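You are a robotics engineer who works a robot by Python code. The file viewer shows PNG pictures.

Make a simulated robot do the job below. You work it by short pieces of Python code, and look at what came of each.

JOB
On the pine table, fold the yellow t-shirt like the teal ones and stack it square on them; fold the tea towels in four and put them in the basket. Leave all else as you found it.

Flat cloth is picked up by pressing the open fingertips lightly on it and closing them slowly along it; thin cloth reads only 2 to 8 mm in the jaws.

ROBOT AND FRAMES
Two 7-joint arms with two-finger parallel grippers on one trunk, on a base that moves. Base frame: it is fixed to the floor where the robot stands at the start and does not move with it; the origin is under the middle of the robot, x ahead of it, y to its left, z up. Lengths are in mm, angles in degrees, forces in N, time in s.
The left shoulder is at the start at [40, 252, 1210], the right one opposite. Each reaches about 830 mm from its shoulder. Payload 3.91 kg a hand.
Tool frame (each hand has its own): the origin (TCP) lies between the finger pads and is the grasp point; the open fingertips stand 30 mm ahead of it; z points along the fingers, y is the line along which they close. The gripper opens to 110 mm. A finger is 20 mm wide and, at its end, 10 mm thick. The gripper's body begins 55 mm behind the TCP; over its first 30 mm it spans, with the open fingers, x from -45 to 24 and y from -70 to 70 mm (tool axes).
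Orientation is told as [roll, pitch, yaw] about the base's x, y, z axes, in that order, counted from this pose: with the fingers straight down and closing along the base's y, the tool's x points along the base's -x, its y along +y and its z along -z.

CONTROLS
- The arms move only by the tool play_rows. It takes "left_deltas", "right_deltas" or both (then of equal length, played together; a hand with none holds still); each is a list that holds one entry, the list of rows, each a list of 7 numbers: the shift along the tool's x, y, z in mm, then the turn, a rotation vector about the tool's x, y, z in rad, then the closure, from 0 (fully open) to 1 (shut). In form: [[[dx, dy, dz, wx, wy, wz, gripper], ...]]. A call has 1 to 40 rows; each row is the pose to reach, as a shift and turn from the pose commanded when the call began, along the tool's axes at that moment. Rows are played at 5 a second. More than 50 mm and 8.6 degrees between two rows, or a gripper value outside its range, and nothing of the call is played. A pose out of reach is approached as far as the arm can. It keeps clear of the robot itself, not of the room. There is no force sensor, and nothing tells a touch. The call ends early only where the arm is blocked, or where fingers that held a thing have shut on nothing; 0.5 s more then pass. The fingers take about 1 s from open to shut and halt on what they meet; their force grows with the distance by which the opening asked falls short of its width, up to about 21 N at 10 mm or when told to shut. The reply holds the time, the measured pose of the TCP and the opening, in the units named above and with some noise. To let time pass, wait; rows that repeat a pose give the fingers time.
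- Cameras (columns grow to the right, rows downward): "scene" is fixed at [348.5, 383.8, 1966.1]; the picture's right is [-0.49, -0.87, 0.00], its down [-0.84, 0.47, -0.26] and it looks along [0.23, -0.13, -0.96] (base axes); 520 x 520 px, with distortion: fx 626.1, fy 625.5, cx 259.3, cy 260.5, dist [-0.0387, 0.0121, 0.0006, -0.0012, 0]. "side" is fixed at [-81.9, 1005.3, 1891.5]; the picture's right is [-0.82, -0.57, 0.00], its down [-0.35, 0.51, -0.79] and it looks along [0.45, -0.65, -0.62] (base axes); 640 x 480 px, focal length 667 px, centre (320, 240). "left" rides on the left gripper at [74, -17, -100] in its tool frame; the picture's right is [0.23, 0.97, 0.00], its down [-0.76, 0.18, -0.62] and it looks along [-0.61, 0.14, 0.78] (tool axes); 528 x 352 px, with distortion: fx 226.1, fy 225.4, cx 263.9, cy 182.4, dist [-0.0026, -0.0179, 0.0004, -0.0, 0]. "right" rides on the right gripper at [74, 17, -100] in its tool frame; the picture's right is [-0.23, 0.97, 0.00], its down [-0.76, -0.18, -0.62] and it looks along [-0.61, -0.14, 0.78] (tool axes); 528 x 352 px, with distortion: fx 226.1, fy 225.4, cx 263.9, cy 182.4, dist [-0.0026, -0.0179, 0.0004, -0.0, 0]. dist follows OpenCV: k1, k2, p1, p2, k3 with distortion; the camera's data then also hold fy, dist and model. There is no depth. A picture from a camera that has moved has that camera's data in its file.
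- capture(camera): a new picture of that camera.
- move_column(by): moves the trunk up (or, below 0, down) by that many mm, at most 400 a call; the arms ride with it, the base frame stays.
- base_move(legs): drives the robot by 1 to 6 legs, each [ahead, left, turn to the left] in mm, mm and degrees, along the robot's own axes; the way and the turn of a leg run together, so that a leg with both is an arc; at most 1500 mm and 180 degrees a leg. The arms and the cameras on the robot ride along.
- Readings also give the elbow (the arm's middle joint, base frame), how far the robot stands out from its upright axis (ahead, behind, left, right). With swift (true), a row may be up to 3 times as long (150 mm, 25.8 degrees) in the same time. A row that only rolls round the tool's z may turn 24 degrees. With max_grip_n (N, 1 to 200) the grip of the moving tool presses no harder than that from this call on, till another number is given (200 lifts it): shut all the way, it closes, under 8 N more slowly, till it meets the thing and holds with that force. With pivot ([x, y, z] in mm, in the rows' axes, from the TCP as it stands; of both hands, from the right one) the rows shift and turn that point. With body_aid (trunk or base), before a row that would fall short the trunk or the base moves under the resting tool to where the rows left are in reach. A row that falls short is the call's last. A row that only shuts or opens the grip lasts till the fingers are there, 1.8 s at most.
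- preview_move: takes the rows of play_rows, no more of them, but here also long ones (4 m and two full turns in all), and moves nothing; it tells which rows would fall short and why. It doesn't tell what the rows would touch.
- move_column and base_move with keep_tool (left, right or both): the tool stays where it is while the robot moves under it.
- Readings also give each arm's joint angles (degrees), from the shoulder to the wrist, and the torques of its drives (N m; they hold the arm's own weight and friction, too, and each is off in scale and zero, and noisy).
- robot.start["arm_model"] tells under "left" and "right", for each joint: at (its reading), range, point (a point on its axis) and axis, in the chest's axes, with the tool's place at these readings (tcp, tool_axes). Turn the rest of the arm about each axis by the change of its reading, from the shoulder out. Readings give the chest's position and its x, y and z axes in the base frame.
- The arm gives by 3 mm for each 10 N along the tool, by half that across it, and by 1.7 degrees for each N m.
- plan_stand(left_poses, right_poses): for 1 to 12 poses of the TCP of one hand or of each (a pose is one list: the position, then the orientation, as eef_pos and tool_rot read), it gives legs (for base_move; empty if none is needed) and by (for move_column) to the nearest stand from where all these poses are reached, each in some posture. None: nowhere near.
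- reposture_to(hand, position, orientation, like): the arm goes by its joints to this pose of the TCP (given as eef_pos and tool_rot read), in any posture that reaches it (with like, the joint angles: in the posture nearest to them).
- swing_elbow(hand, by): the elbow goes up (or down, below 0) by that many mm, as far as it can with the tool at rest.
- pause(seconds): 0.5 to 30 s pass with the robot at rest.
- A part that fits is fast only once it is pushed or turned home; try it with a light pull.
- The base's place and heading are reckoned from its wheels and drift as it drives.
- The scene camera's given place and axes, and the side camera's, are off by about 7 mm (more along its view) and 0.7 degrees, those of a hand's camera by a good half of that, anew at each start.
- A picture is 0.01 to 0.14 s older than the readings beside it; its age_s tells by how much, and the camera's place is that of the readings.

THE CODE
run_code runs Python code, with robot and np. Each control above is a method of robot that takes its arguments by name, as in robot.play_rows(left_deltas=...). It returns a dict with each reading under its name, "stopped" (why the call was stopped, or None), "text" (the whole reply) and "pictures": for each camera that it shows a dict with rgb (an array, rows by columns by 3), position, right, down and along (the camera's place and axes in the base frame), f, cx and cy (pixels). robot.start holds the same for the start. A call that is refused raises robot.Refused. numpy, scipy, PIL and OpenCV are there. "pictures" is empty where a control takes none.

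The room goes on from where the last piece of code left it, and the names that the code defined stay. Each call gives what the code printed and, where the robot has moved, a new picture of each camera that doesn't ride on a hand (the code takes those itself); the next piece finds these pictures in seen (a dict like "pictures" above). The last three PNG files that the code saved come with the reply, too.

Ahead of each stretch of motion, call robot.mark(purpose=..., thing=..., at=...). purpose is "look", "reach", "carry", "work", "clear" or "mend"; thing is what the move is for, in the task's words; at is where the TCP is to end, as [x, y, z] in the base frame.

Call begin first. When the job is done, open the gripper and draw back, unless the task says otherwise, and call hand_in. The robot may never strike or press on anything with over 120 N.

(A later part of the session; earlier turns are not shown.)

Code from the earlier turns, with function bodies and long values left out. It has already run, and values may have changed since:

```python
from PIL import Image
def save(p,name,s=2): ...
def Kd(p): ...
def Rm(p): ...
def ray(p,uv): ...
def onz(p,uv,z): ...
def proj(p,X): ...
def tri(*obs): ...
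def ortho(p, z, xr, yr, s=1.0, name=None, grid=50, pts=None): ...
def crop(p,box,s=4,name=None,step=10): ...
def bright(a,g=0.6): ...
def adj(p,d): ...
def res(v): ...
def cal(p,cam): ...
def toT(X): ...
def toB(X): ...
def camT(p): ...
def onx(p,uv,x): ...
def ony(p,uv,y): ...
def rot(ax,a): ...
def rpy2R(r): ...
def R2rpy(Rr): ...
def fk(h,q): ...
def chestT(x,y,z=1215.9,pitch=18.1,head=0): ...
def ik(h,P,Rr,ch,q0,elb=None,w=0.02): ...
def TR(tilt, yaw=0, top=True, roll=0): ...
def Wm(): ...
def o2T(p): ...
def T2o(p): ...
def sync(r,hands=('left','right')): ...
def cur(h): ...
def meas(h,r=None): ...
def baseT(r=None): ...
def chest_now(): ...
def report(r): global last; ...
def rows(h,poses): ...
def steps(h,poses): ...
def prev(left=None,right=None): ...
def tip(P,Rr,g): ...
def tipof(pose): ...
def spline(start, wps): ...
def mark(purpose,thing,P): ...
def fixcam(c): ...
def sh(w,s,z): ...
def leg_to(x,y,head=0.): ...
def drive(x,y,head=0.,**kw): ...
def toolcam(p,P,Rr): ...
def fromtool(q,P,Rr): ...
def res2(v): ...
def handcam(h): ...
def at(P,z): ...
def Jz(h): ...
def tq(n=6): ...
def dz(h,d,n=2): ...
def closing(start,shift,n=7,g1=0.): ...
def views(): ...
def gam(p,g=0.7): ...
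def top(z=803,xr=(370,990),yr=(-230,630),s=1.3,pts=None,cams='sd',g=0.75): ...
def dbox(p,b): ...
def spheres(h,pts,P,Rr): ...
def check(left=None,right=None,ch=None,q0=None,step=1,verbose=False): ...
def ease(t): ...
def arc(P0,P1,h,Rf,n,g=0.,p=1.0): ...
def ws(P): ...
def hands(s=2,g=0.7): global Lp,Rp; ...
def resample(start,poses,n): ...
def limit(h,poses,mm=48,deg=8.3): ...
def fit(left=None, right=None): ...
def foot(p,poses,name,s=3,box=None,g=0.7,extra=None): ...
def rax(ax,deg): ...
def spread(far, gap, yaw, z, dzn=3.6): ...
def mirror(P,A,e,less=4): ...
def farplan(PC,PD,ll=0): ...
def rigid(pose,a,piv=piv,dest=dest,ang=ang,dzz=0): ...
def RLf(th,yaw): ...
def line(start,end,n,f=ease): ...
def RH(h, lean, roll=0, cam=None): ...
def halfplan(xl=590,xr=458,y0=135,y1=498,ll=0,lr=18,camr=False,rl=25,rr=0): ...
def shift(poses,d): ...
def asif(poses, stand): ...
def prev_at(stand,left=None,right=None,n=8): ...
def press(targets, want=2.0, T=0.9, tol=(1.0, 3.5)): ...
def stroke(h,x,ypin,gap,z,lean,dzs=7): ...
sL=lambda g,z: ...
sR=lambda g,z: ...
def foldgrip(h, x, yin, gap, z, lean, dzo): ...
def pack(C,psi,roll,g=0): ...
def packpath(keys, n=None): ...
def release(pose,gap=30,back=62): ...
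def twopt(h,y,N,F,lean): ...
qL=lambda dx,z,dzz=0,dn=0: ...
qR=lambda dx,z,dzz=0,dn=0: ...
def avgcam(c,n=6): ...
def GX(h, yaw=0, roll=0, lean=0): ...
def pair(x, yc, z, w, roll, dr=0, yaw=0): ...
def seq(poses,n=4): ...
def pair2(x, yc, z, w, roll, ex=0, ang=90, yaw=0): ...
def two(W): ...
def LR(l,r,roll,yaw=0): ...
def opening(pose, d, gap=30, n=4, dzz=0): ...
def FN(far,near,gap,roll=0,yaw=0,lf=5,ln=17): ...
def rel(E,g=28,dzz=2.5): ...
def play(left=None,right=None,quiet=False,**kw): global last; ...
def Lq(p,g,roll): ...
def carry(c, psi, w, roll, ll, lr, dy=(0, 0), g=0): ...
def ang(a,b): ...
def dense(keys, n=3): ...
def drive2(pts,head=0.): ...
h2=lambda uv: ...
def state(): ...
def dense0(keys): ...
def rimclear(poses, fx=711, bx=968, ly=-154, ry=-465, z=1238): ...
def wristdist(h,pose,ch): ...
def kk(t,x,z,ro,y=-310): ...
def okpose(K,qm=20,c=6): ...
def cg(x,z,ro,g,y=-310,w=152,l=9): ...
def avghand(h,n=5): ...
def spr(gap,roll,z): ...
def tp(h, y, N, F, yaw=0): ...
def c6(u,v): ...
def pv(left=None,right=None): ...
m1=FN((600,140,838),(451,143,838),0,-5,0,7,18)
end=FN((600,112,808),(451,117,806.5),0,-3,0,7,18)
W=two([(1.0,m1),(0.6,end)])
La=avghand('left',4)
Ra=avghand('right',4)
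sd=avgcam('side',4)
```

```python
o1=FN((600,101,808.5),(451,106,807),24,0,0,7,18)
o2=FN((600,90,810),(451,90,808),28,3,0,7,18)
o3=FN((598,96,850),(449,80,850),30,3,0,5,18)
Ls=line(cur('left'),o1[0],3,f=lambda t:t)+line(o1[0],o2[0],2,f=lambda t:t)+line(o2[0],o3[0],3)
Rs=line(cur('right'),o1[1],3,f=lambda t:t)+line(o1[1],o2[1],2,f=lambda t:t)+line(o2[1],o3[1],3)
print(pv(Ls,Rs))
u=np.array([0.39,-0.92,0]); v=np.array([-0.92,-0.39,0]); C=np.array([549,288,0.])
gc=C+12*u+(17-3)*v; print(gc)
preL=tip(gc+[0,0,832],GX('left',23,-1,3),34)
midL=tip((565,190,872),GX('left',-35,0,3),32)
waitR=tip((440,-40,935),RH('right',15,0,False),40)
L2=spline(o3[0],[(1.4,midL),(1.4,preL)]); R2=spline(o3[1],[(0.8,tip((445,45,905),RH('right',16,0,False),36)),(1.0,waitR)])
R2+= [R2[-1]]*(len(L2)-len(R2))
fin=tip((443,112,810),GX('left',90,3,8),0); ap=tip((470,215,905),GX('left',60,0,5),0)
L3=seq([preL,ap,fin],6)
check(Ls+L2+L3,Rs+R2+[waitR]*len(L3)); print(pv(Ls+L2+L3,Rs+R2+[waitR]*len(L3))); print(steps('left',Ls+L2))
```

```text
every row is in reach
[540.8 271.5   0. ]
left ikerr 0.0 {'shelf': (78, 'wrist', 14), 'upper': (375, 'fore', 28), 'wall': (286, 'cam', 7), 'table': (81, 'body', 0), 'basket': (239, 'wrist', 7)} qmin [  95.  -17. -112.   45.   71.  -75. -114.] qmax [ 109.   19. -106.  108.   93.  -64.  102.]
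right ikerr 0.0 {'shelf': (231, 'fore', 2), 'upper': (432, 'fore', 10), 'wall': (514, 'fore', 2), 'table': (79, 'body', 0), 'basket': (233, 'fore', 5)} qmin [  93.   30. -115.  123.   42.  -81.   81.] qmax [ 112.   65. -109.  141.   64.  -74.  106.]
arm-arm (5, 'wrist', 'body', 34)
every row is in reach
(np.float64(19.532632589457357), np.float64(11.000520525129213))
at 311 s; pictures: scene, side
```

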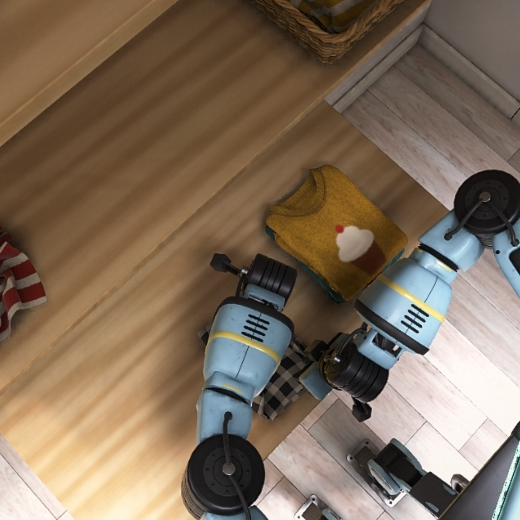

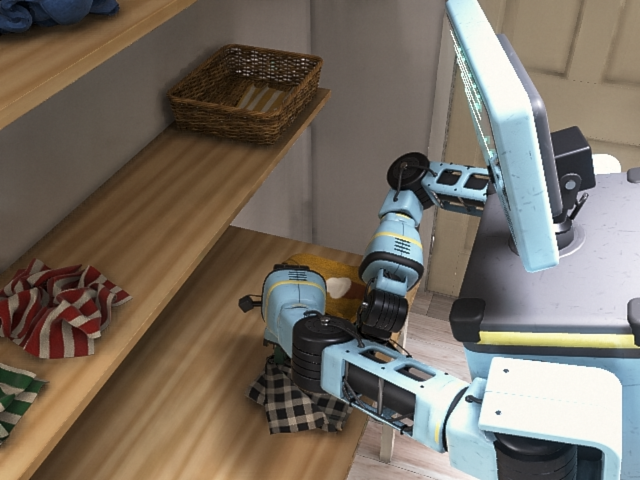

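```python
mark('clear','tea towel',(598,96,880))
play(left=Ls,right=Rs)
hands()
```

```text
t 313.1 stopped None base [7.470e+01 2.123e+02 2.000e-01] chest z 1218.0
  left tip [597.6  96.1 850.2] err [-0.5  0.1  0.2] ang 0.3 gap 30.9 elb [ 431.  364. 1159.] q [ 100  -13 -108   52   90  -68 -112] tq [18.61, -1.34, 5.4, -0.7, -0.08, 0.04, 0.06]
  right tip [448.4  79.3 850.1] err [-0.6 -0.8  0.1] ang 0.2 gap 30.6 elb [ 405. -202. 1156.] q [  99   34 -113  129   49  -80  104] tq [12.73, 0.56, 7.92, 3.39, -0.23, -0.31, -0.29]
at 313 s; pictures: scene, side, l.png, r.png
```

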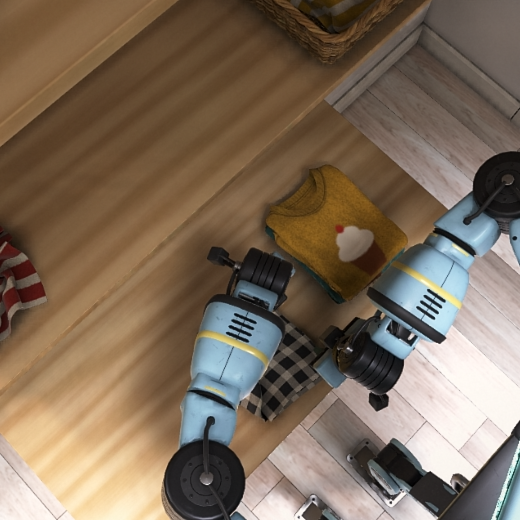

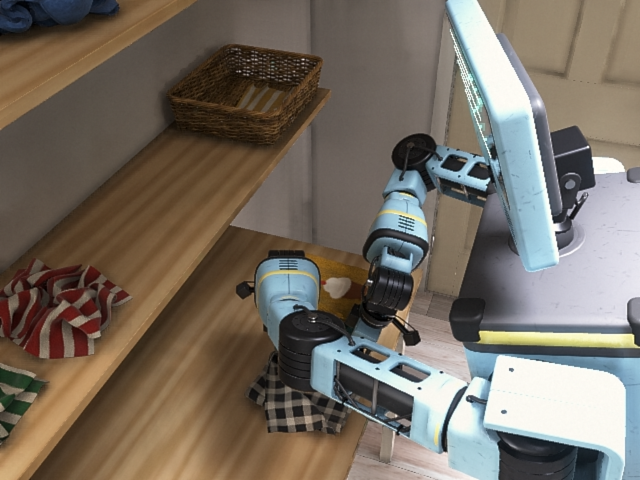

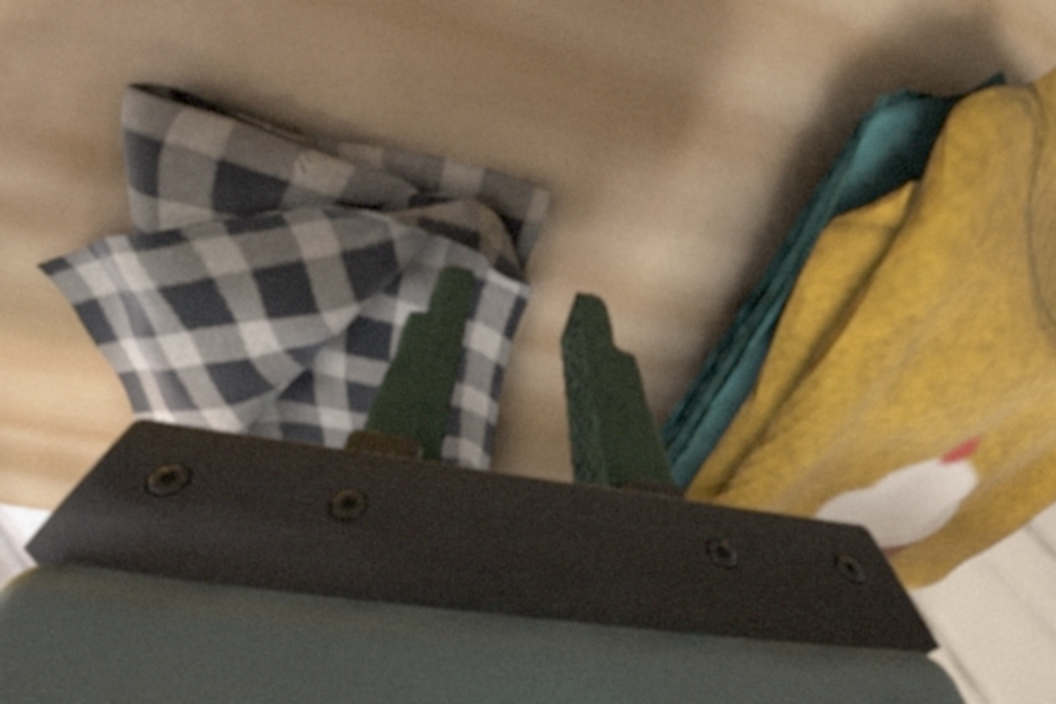

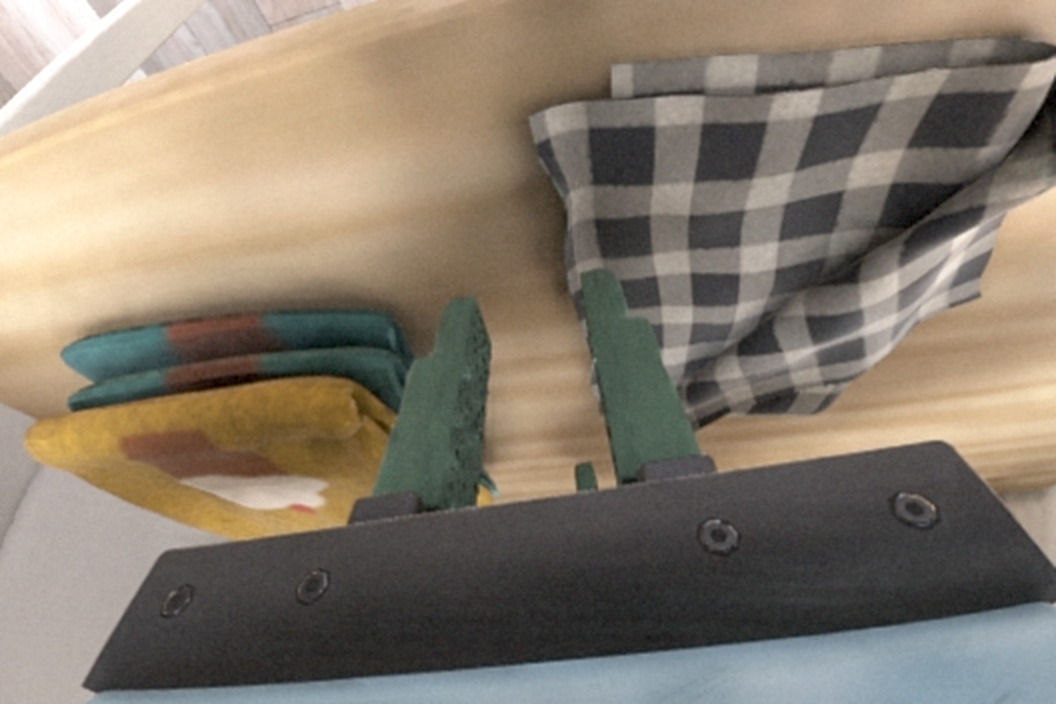

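```python
mark('mend','tea towel',(541,271,862))
waitR=tip((435,-85,940),RH('right',15,0,False),40)
W=two([(1.4,(midL,tip((442,10,915),RH('right',16,0,False),36))),(1.6,(preL,waitR))])
check(W['left']+L3,W['right']+[waitR]*len(L3)); print(pv(**W),len(W['left']))
play(**W)
La=avghand('left',4); ortho(gam(La,0.7),801,(480,600),(220,330),8,'o.png',grid=10); save(gam(La,0.7),'l.png',2)
```

```text
left ikerr 0.0 {'shelf': (78, 'wrist', 7), 'upper': (369, 'fore', 25), 'wall': (287, 'cam', 0), 'table': (85, 'body', 31), 'basket': (241, 'wrist', 0)} qmin [  97.  -13. -113.   53.   72.  -74. -111.] qmax [ 110.   19. -108.  108.   94.  -63.  102.]
right ikerr 0.0 {'shelf': (234, 'fore', 0), 'upper': (436, 'fore', 4), 'wall': (517, 'fore', 0), 'table': (124, 'body', 0), 'basket': (235, 'fore', 0)} qmin [  99.   35. -113.  130.   49.  -81.   71.] qmax [ 114.   75. -110.  142.   65.  -74.  103.]
arm-arm (50, 'wrist', 'body', 31)
every row is in reach 19
t 317.2 stopped None base [7.470e+01 2.123e+02 2.000e-01] chest z 1216.7
  left tip [540.5 271.3 831.3] err [-0.2 -0.3 -0.7] ang 0.1 gap 34.0 elb [ 440.  546. 1177.] q [ 104   18 -113   92   86  -63    8] tq [17.91, 0.5, 6.79, 0.18, 0.07, 0.03, 0.06]
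  right tip [434.4 -85.1 940.1] err [-0.6 -0.2  0.1] ang 0.2 gap 39.8 elb [ 235. -352. 1211.] q [ 113   75 -109  142   65  -75   70] tq [7.9, -0.52, 7.71, 2.2, -0.21, -0.15, -0.29]
at 317 s; pictures: scene, side, o.png, l.png
```

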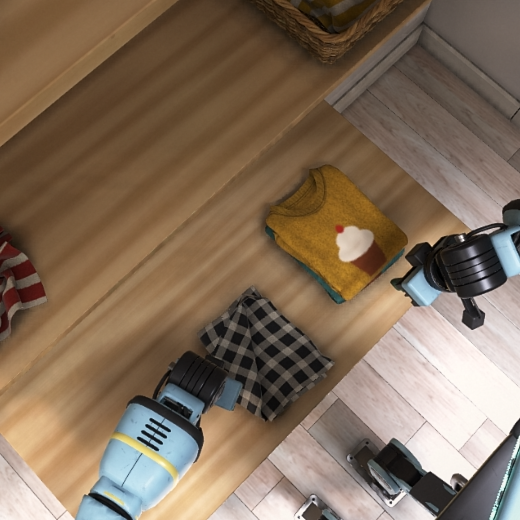

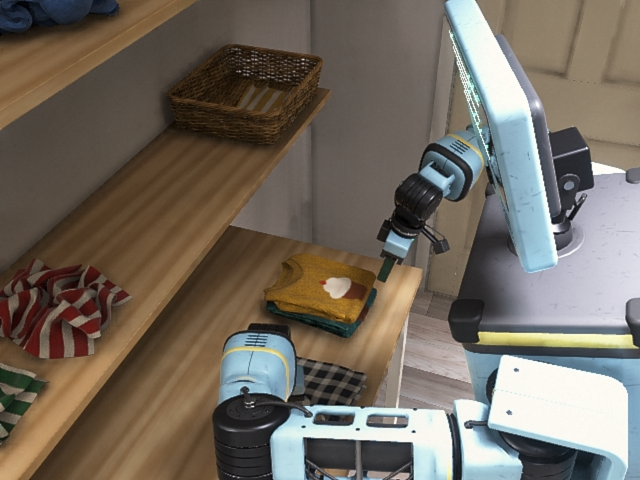

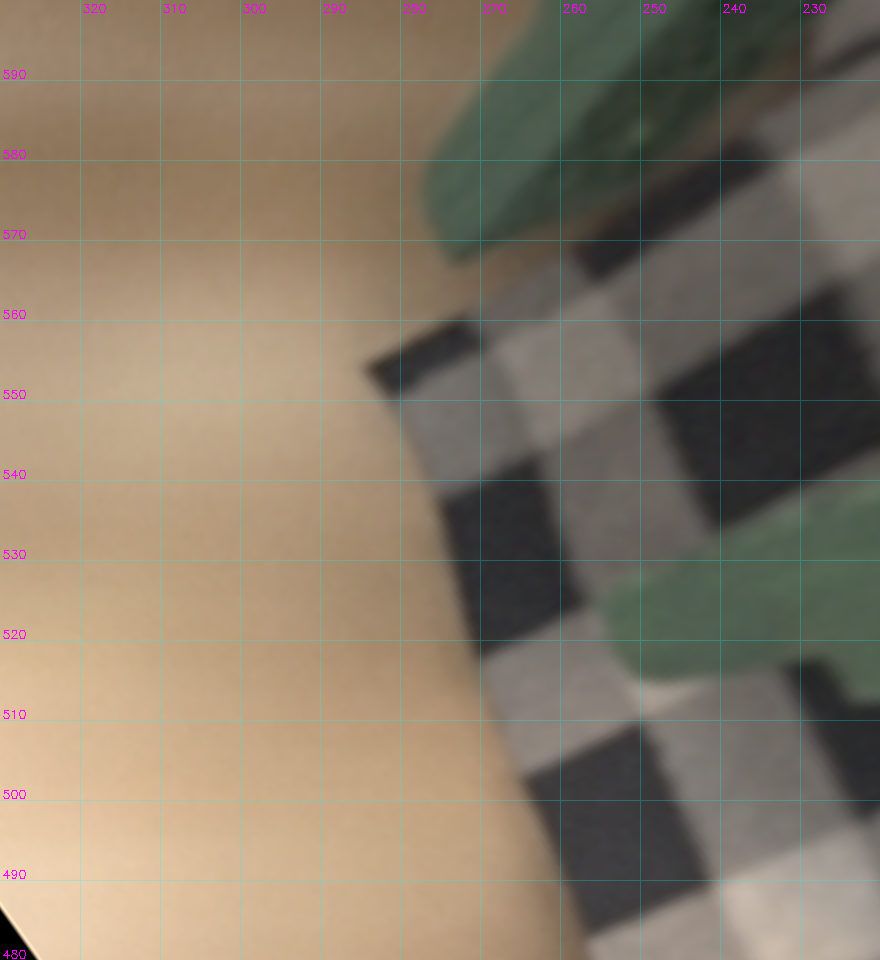

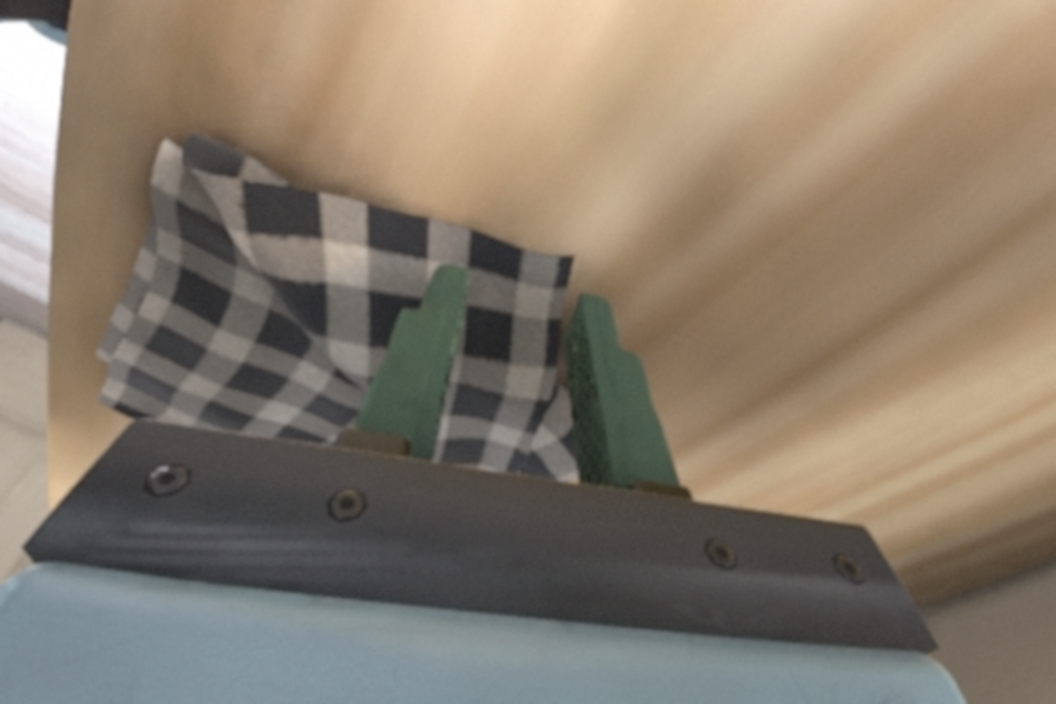

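```python
mark('mend','tea towel',(533,264,828))
g=tip((545.5,270,797.4),GX('left',26,-1.5,2),34)
play(left=spline(cur('left'),[(0.4,tip((545.5,270,816),g[1],34)),(0.6,g)]))
La=handcam('left'); save(gam(La,0.7),'l.png',2)
```

```text
t 318.5 stopped None base [7.470e+01 2.123e+02 2.000e-01] chest z 1217.0
  left tip [545.4 270.  799.8] err [-0.1 -0.1  2.4] ang 0.2 gap 34.0 elb [ 439.  535. 1155.] q [ 100   16 -113   87   85  -62    8] tq [15.28, -0.59, 5.21, 0.13, -0.01, 0.14, 0.08]
  right tip [433.9 -85.  940.2] err [-1.1 -0.   0.2] ang 0.2 gap 39.8 elb [ 235. -352. 1211.] q [ 113   75 -109  142   65  -75   70] tq [7.04, -1.11, 7.41, 1.67, -0.31, 0.0, -0.28]
at 319 s; pictures: scene, side, l.png
```

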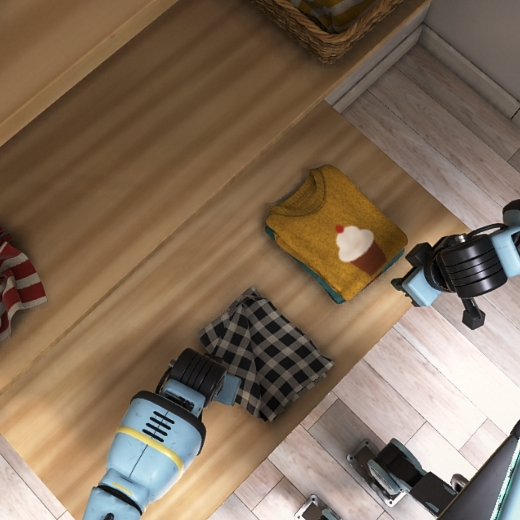

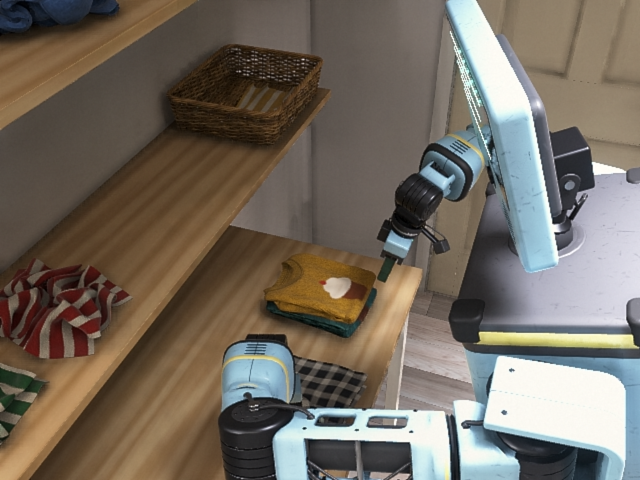

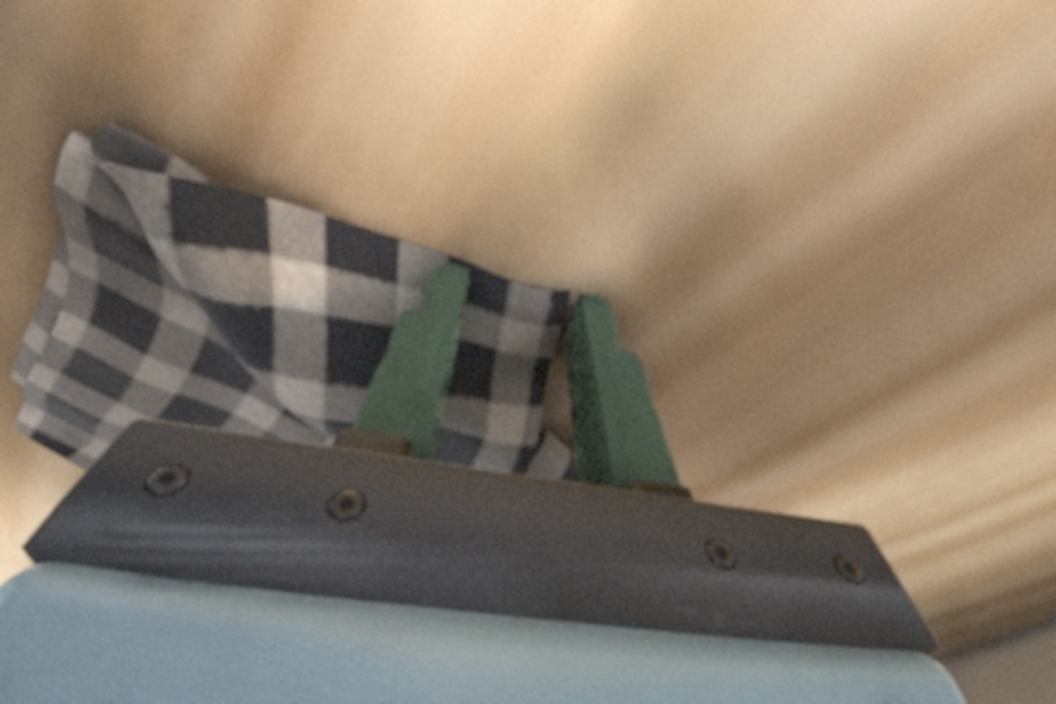

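```python
mark('mend','tea towel',(486,203,925))
Lc=closing(cur('left'),np.array([-0.9,-0.44,0])*13,7)
play(left=Lc+[Lc[-1]])
p1=tip((522,250,828),GX('left',32,0,2),0); p2=tip((486,203,895),GX('left',54,2,4),0)
r=play(**fit(left=spline(cur('left'),[(0.6,p1),(1.0,p2)])))
hands()
```

```text
t 320.3 stopped None base [7.470e+01 2.123e+02 2.000e-01] chest z 1216.9
  left tip [535.5 264.4 800.4] err [1.7 0.1 3. ] ang 0.0 gap 4.8 elb [ 439.  533. 1155.] q [ 100   16 -113   89   84  -62   11] tq [14.46, -0.92, 4.13, 1.46, 0.21, 0.22, 0.14]
  right tip [434.3 -85.1 940. ] err [-0.7 -0.1  0. ] ang 0.2 gap 39.8 elb [ 235. -352. 1211.] q [ 113   75 -109  142   65  -75   70] tq [7.56, -0.3, 7.69, 2.13, -0.22, -0.08, -0.3]
t 322.4 stopped None base [7.470e+01 2.123e+02 2.000e-01] chest z 1217.2
  left tip [485.6 203.  894.7] err [-0.4 -0.1 -0.3] ang 0.2 gap 2.7 elb [ 449.  499. 1208.] q [ 109   10 -108  102   83  -72   58] tq [16.72, 0.29, 7.42, 0.01, -0.14, 0.12, 0.14]
  right tip [434.6 -85.1 940. ] err [-0.4 -0.1  0. ] ang 0.2 gap 39.8 elb [ 235. -352. 1211.] q [ 113   75 -109  142   65  -75   70] tq [7.52, -0.47, 7.63, 1.98, -0.2, -0.06, -0.3]
at 322 s; pictures: scene, side, l.png, r.png
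```

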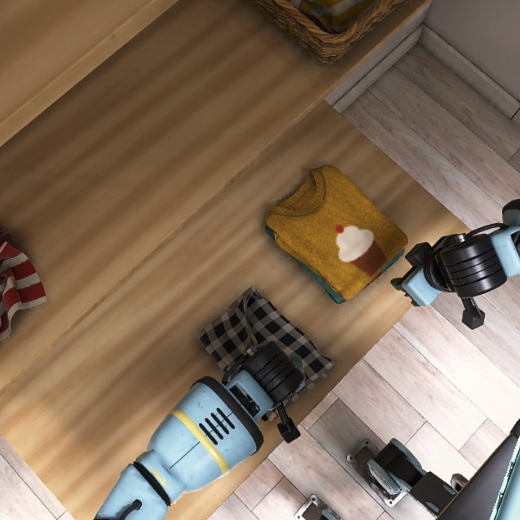

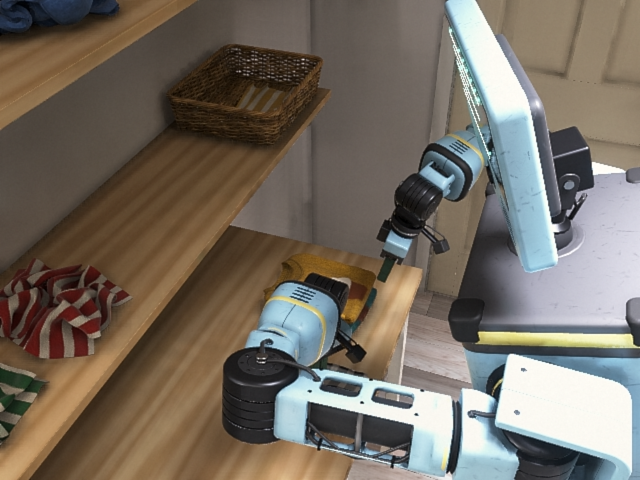

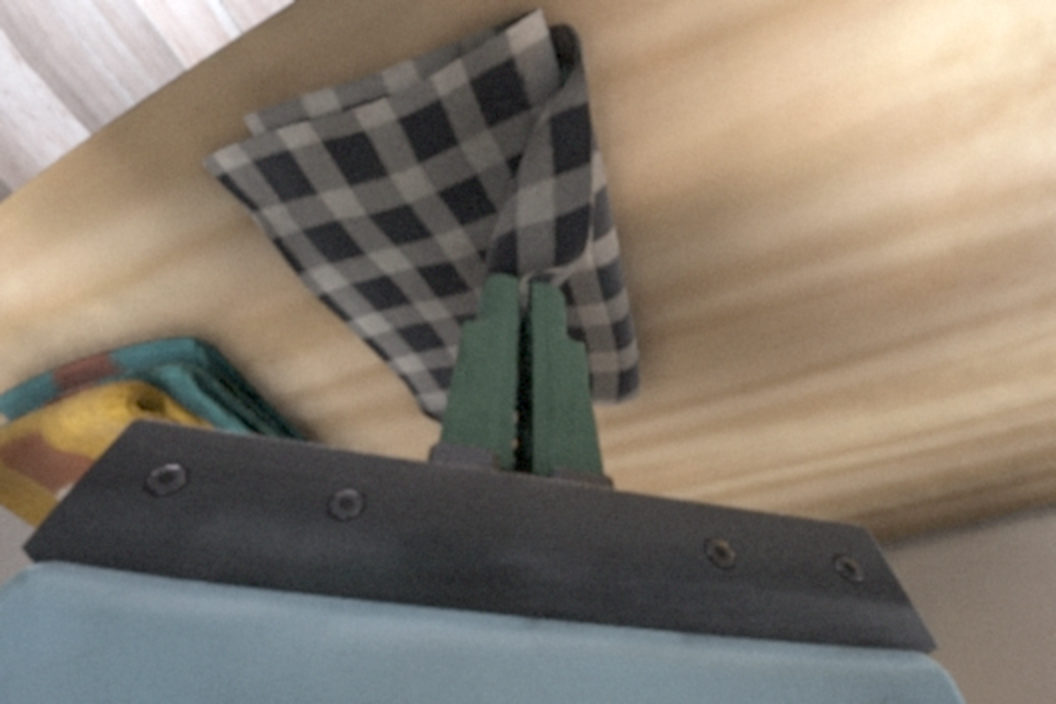

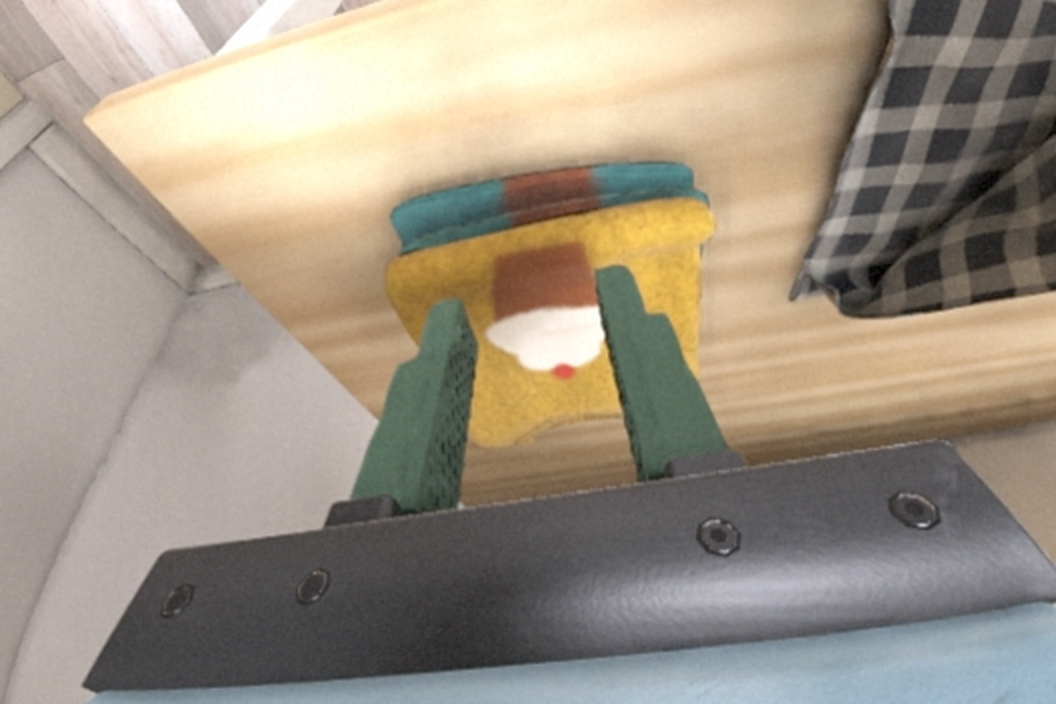

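```python
mark('mend','tea towel',(440,120,840))
p3=tip((456,152,856),GX('left',74,4,6),0); p4=tip((441,120,810),GX('left',87,3,7),0)
W=fit(left=spline(cur('left'),[(0.8,p3),(0.8,p4)])); print(pv(**W))
play(**W)
hands(); sc=avgcam('scene',3); ortho(sc,805,(380,700),(40,340),2.5,'o.png');
```

```text
every row is in reach
t 324.4 stopped None base [7.470e+01 2.123e+02 2.000e-01] chest z 1217.4
  left tip [440.9 120.1 810.2] err [-0.1 -0.1  0.2] ang 0.3 gap 2.7 elb [ 437.  394. 1145.] q [  98   -8 -113   89   73  -73  100] tq [14.33, -2.06, 6.67, 0.67, -0.06, 0.02, 0.08]
  right tip [434.5 -85.1 940.5] err [-0.5 -0.1  0.5] ang 0.1 gap 39.8 elb [ 235. -352. 1211.] q [ 113   75 -109  142   65  -75   70] tq [6.98, -1.11, 7.4, 1.79, -0.31, 0.02, -0.28]
at 325 s; pictures: scene, side, l.png, r.png, o.png
```

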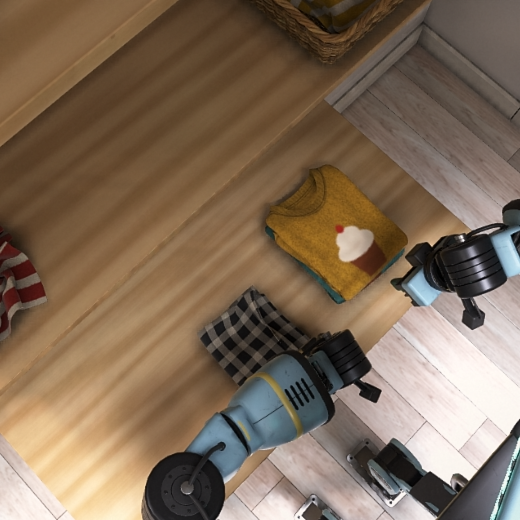

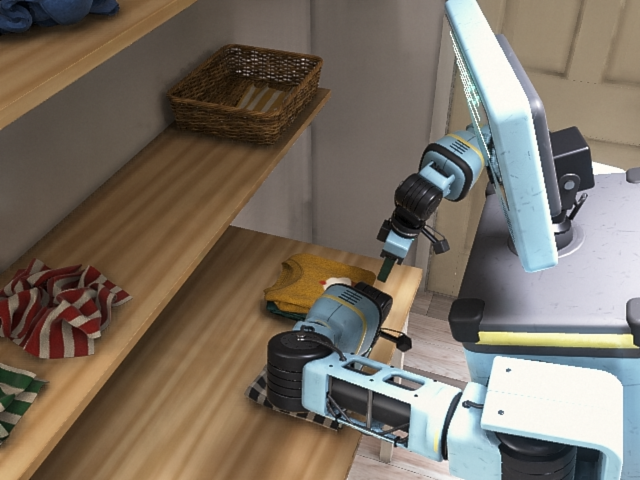

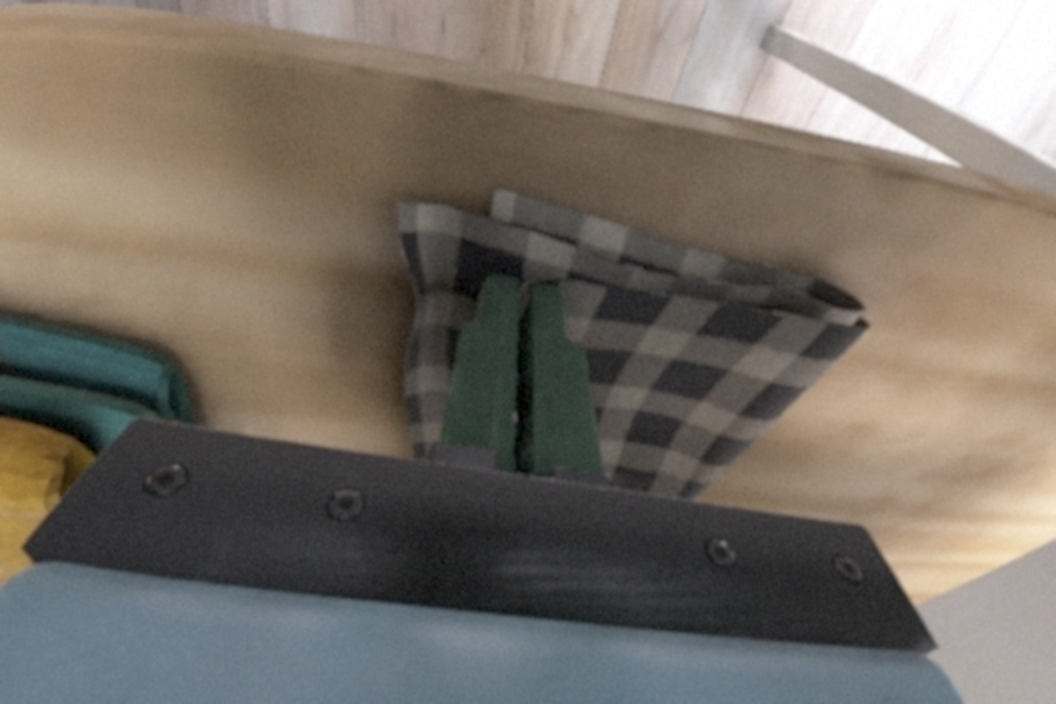

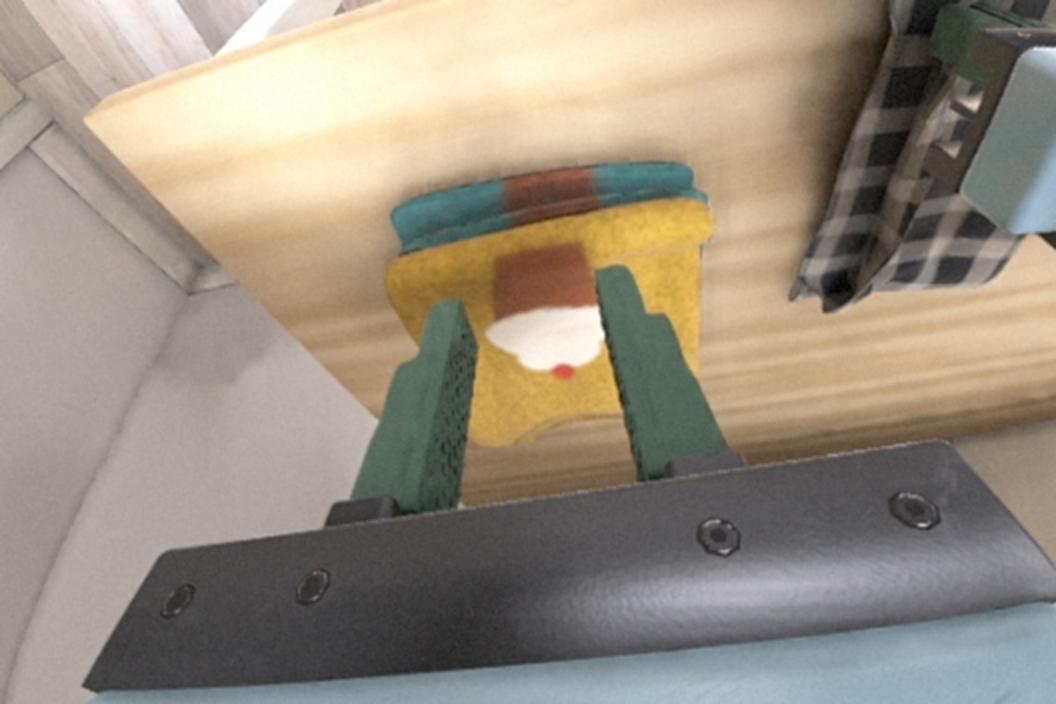

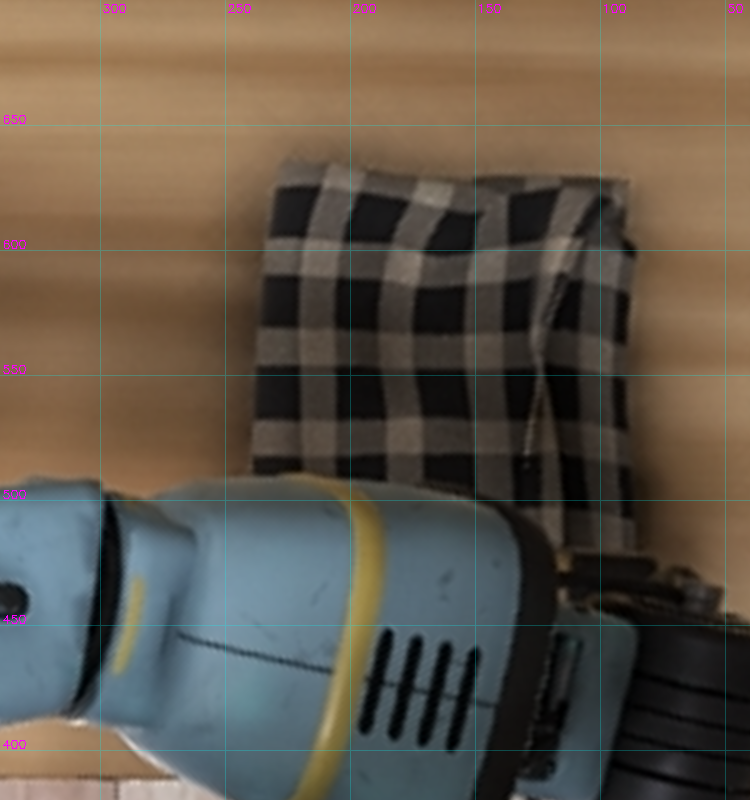

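```python
mark('clear','tea towel',(445,100,885))
o1=tip((440.5,109,809.5),GX('left',87,0,7),24); o2=tip((440,91,810.5),GX('left',87,-3,7),28); o3=tip((452,100,860),GX('left',80,-2,6),36)
Ls=line(cur('left'),o1,3,f=lambda t:t)+line(o1,o2,2,f=lambda t:t)+line(o2,o3,3)
print(pv(Ls)); play(left=Ls)
hands(); sd=avgcam('side',3); sc=avgcam('scene',3); ortho(sc,805,(380,700),(40,340),2.5,'o.png');
```

```text
every row is in reach
t 326.8 stopped None base [7.470e+01 2.123e+02 2.000e-01] chest z 1217.9
  left tip [451.6 100.4 860. ] err [-0.4  0.4 -0. ] ang 0.1 gap 36.7 elb [ 443.  407. 1170.] q [ 102   -6 -108   91   77  -71   90] tq [15.63, -1.14, 7.2, 0.43, -0.12, 0.06, 0.13]
  right tip [434.4 -85.  939.9] err [-0.6 -0.1 -0.1] ang 0.2 gap 39.8 elb [ 234. -352. 1212.] q [ 113   75 -109  141   65  -74   70] tq [7.88, -0.17, 7.78, 2.15, -0.2, -0.07, -0.3]
at 327 s; pictures: scene, side, l.png, r.png, o.png
```

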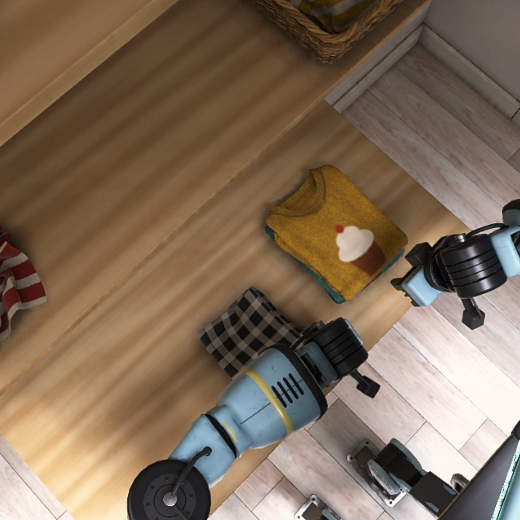

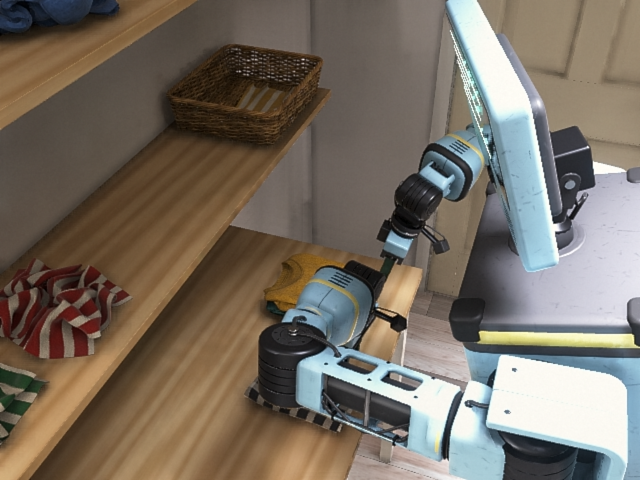

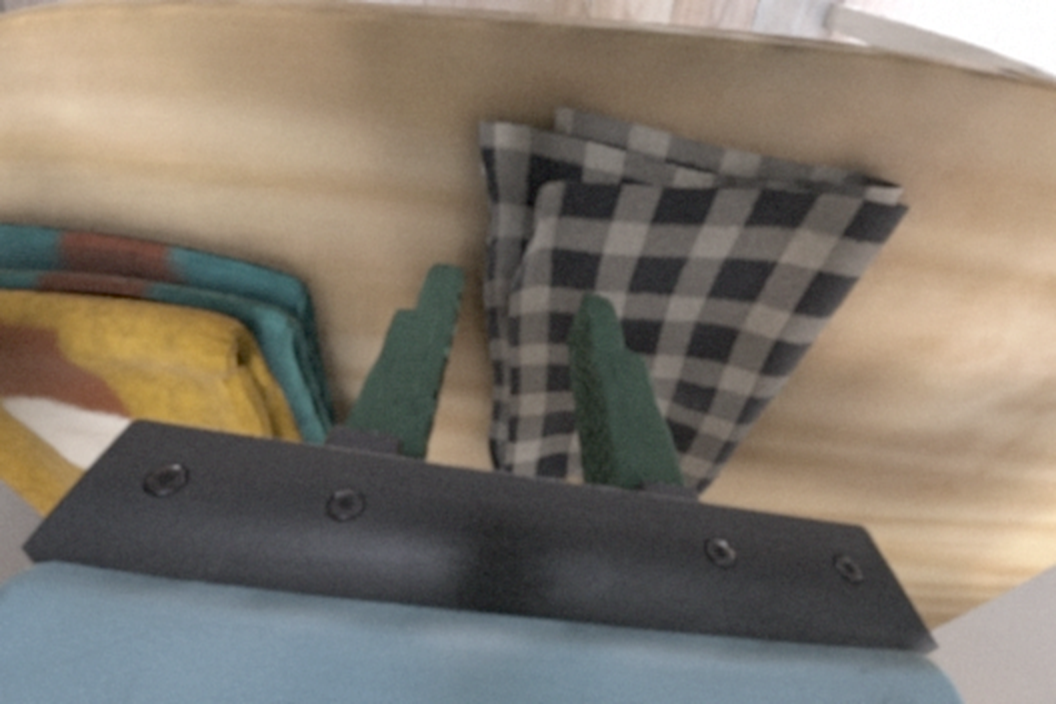

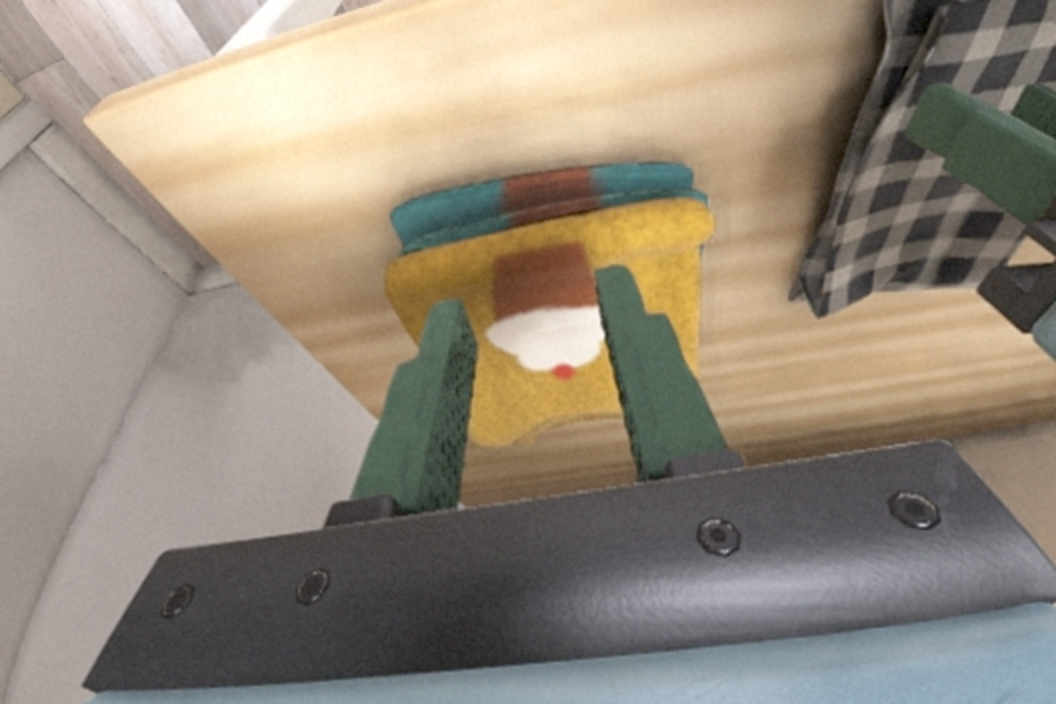

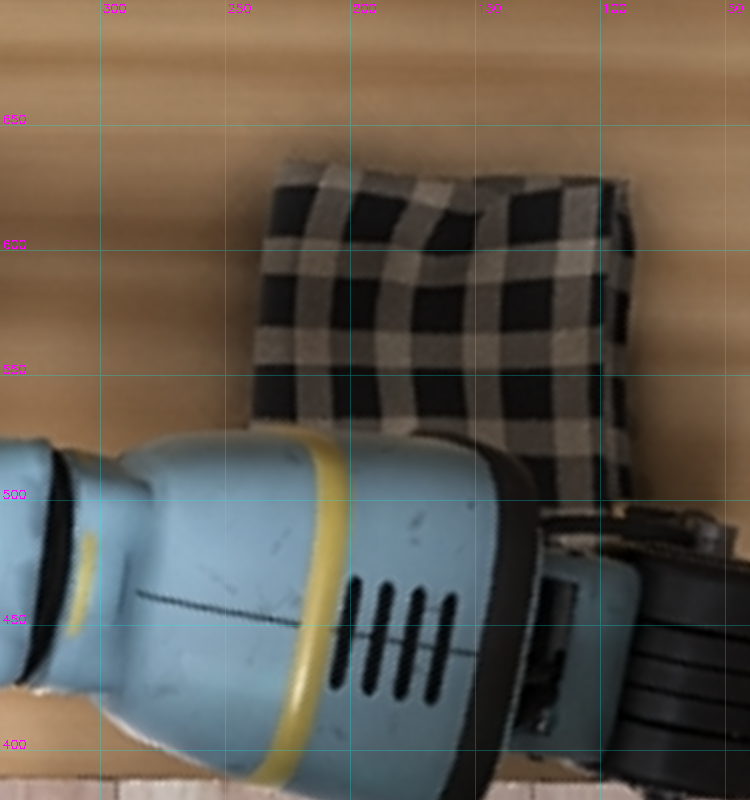

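```python
La=avghand('left',4); ortho(gam(La,0.7),805,(400,660),(60,280),4,'l.png',grid=20)
pre=FN((604,218,842),(452,225,842),46,4.7,0,4,10)
m1=(tip((530,175,880),GX('left',15,0,4),42),tip((436,-30,925),RH('right',15,0,False),42))
m2=(tip((590,215,870),GX('left',-50,0,2),45),tip((445,130,880),RH('right',13,2,False),45))
W=two([(1.6,m1),(1.6,m2),(1.2,pre)]); check(**W); print(pv(**W),len(W['left']))
```

```text
left ikerr 0.0 {'shelf': (56, 'wrist', 20), 'upper': (389, 'fore', 9), 'wall': (278, 'cam', 28), 'table': (114, 'body', 28), 'basket': (325, 'wrist', 3)} qmin [ 101.   -5. -108.   73.   78.  -73. -112.] qmax [ 105.    9. -106.   92.   93.  -65.   88.]
right ikerr 0.0 {'shelf': (195, 'fore', 28), 'upper': (421, 'fore', 20), 'wall': (478, 'fore', 28), 'table': (115, 'body', 28), 'basket': (203, 'fore', 23)} qmin [  96.    8. -110.  106.   60.  -84.   71.] qmax [ 113.   75. -106.  142.   65.  -75.  104.]
arm-arm (38, 'fore', 'wrist', 28)
every row is in reach 29
at 327 s; pictures: scene, side, l.png
```

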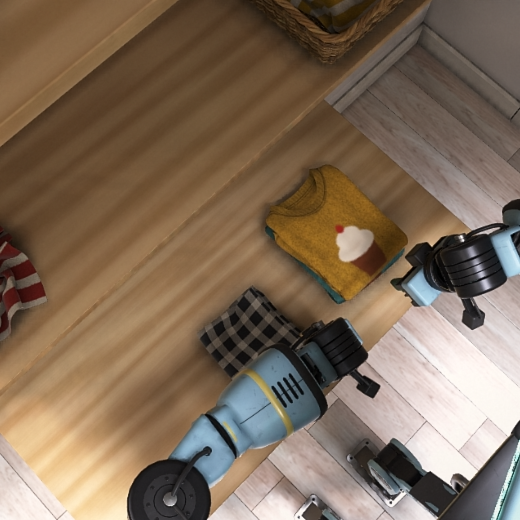

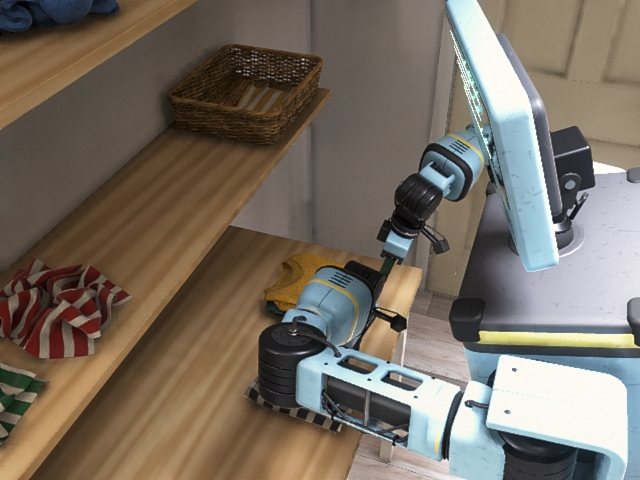

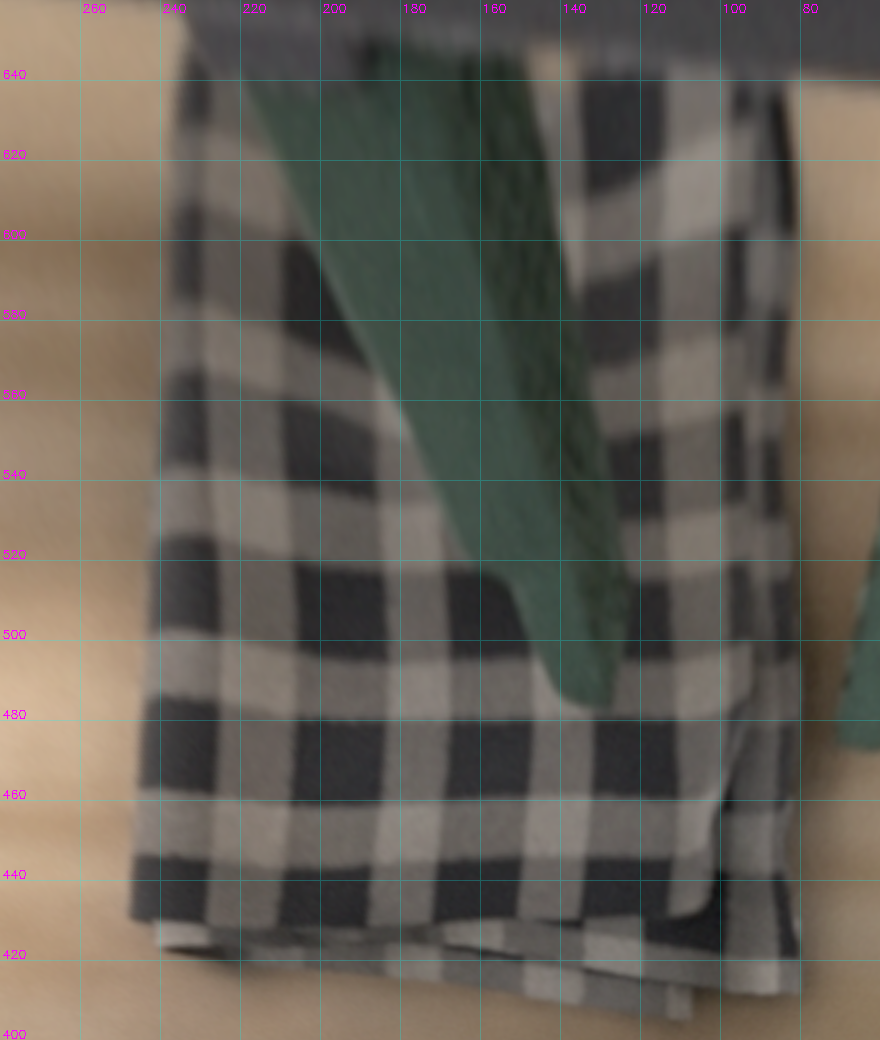

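```python
mark('reach','tea towel',(604,217,830))
pre=FN((604,217,838),(453,227,838),46,4.7,0,4,10)
W=two([(1.6,m1),(1.6,m2),(1.2,pre)]); play(**W)
La=avghand('left',3); Ra=avghand('right',3)
a=ortho(gam(La,0.7),805,(560,660),(170,280),6,'l.png',grid=10); b=ortho(gam(Ra,0.7),805,(400,500),(170,280),6,'r.png',grid=10)
Image.fromarray(np.vstack([np.array(Image.open('l.png')),np.array(Image.open('r.png'))])).save('o.png'); hands()
```

```text
t 333.1 stopped None base [7.470e+01 2.123e+02 2.000e-01] chest z 1217.8
  left tip [603.8 217.4 837.9] err [-0.2  0.4 -0.1] ang 0.1 gap 46.6 elb [ 446.  489. 1161.] q [ 101    9 -107   74   86  -64 -112] tq [18.7, -0.99, 6.79, -0.16, 0.01, 0.12, 0.05]
  right tip [452.7 226.4 838. ] err [-0.3 -0.7  0.1] ang 0.3 gap 45.6 elb [ 445.  -52. 1137.] q [  96    8 -106  105   65  -82  103] tq [13.88, -0.76, 9.0, 2.59, -0.21, -0.19, -0.28]
at 333 s; pictures: scene, side, o.png, l.png, r.png
```

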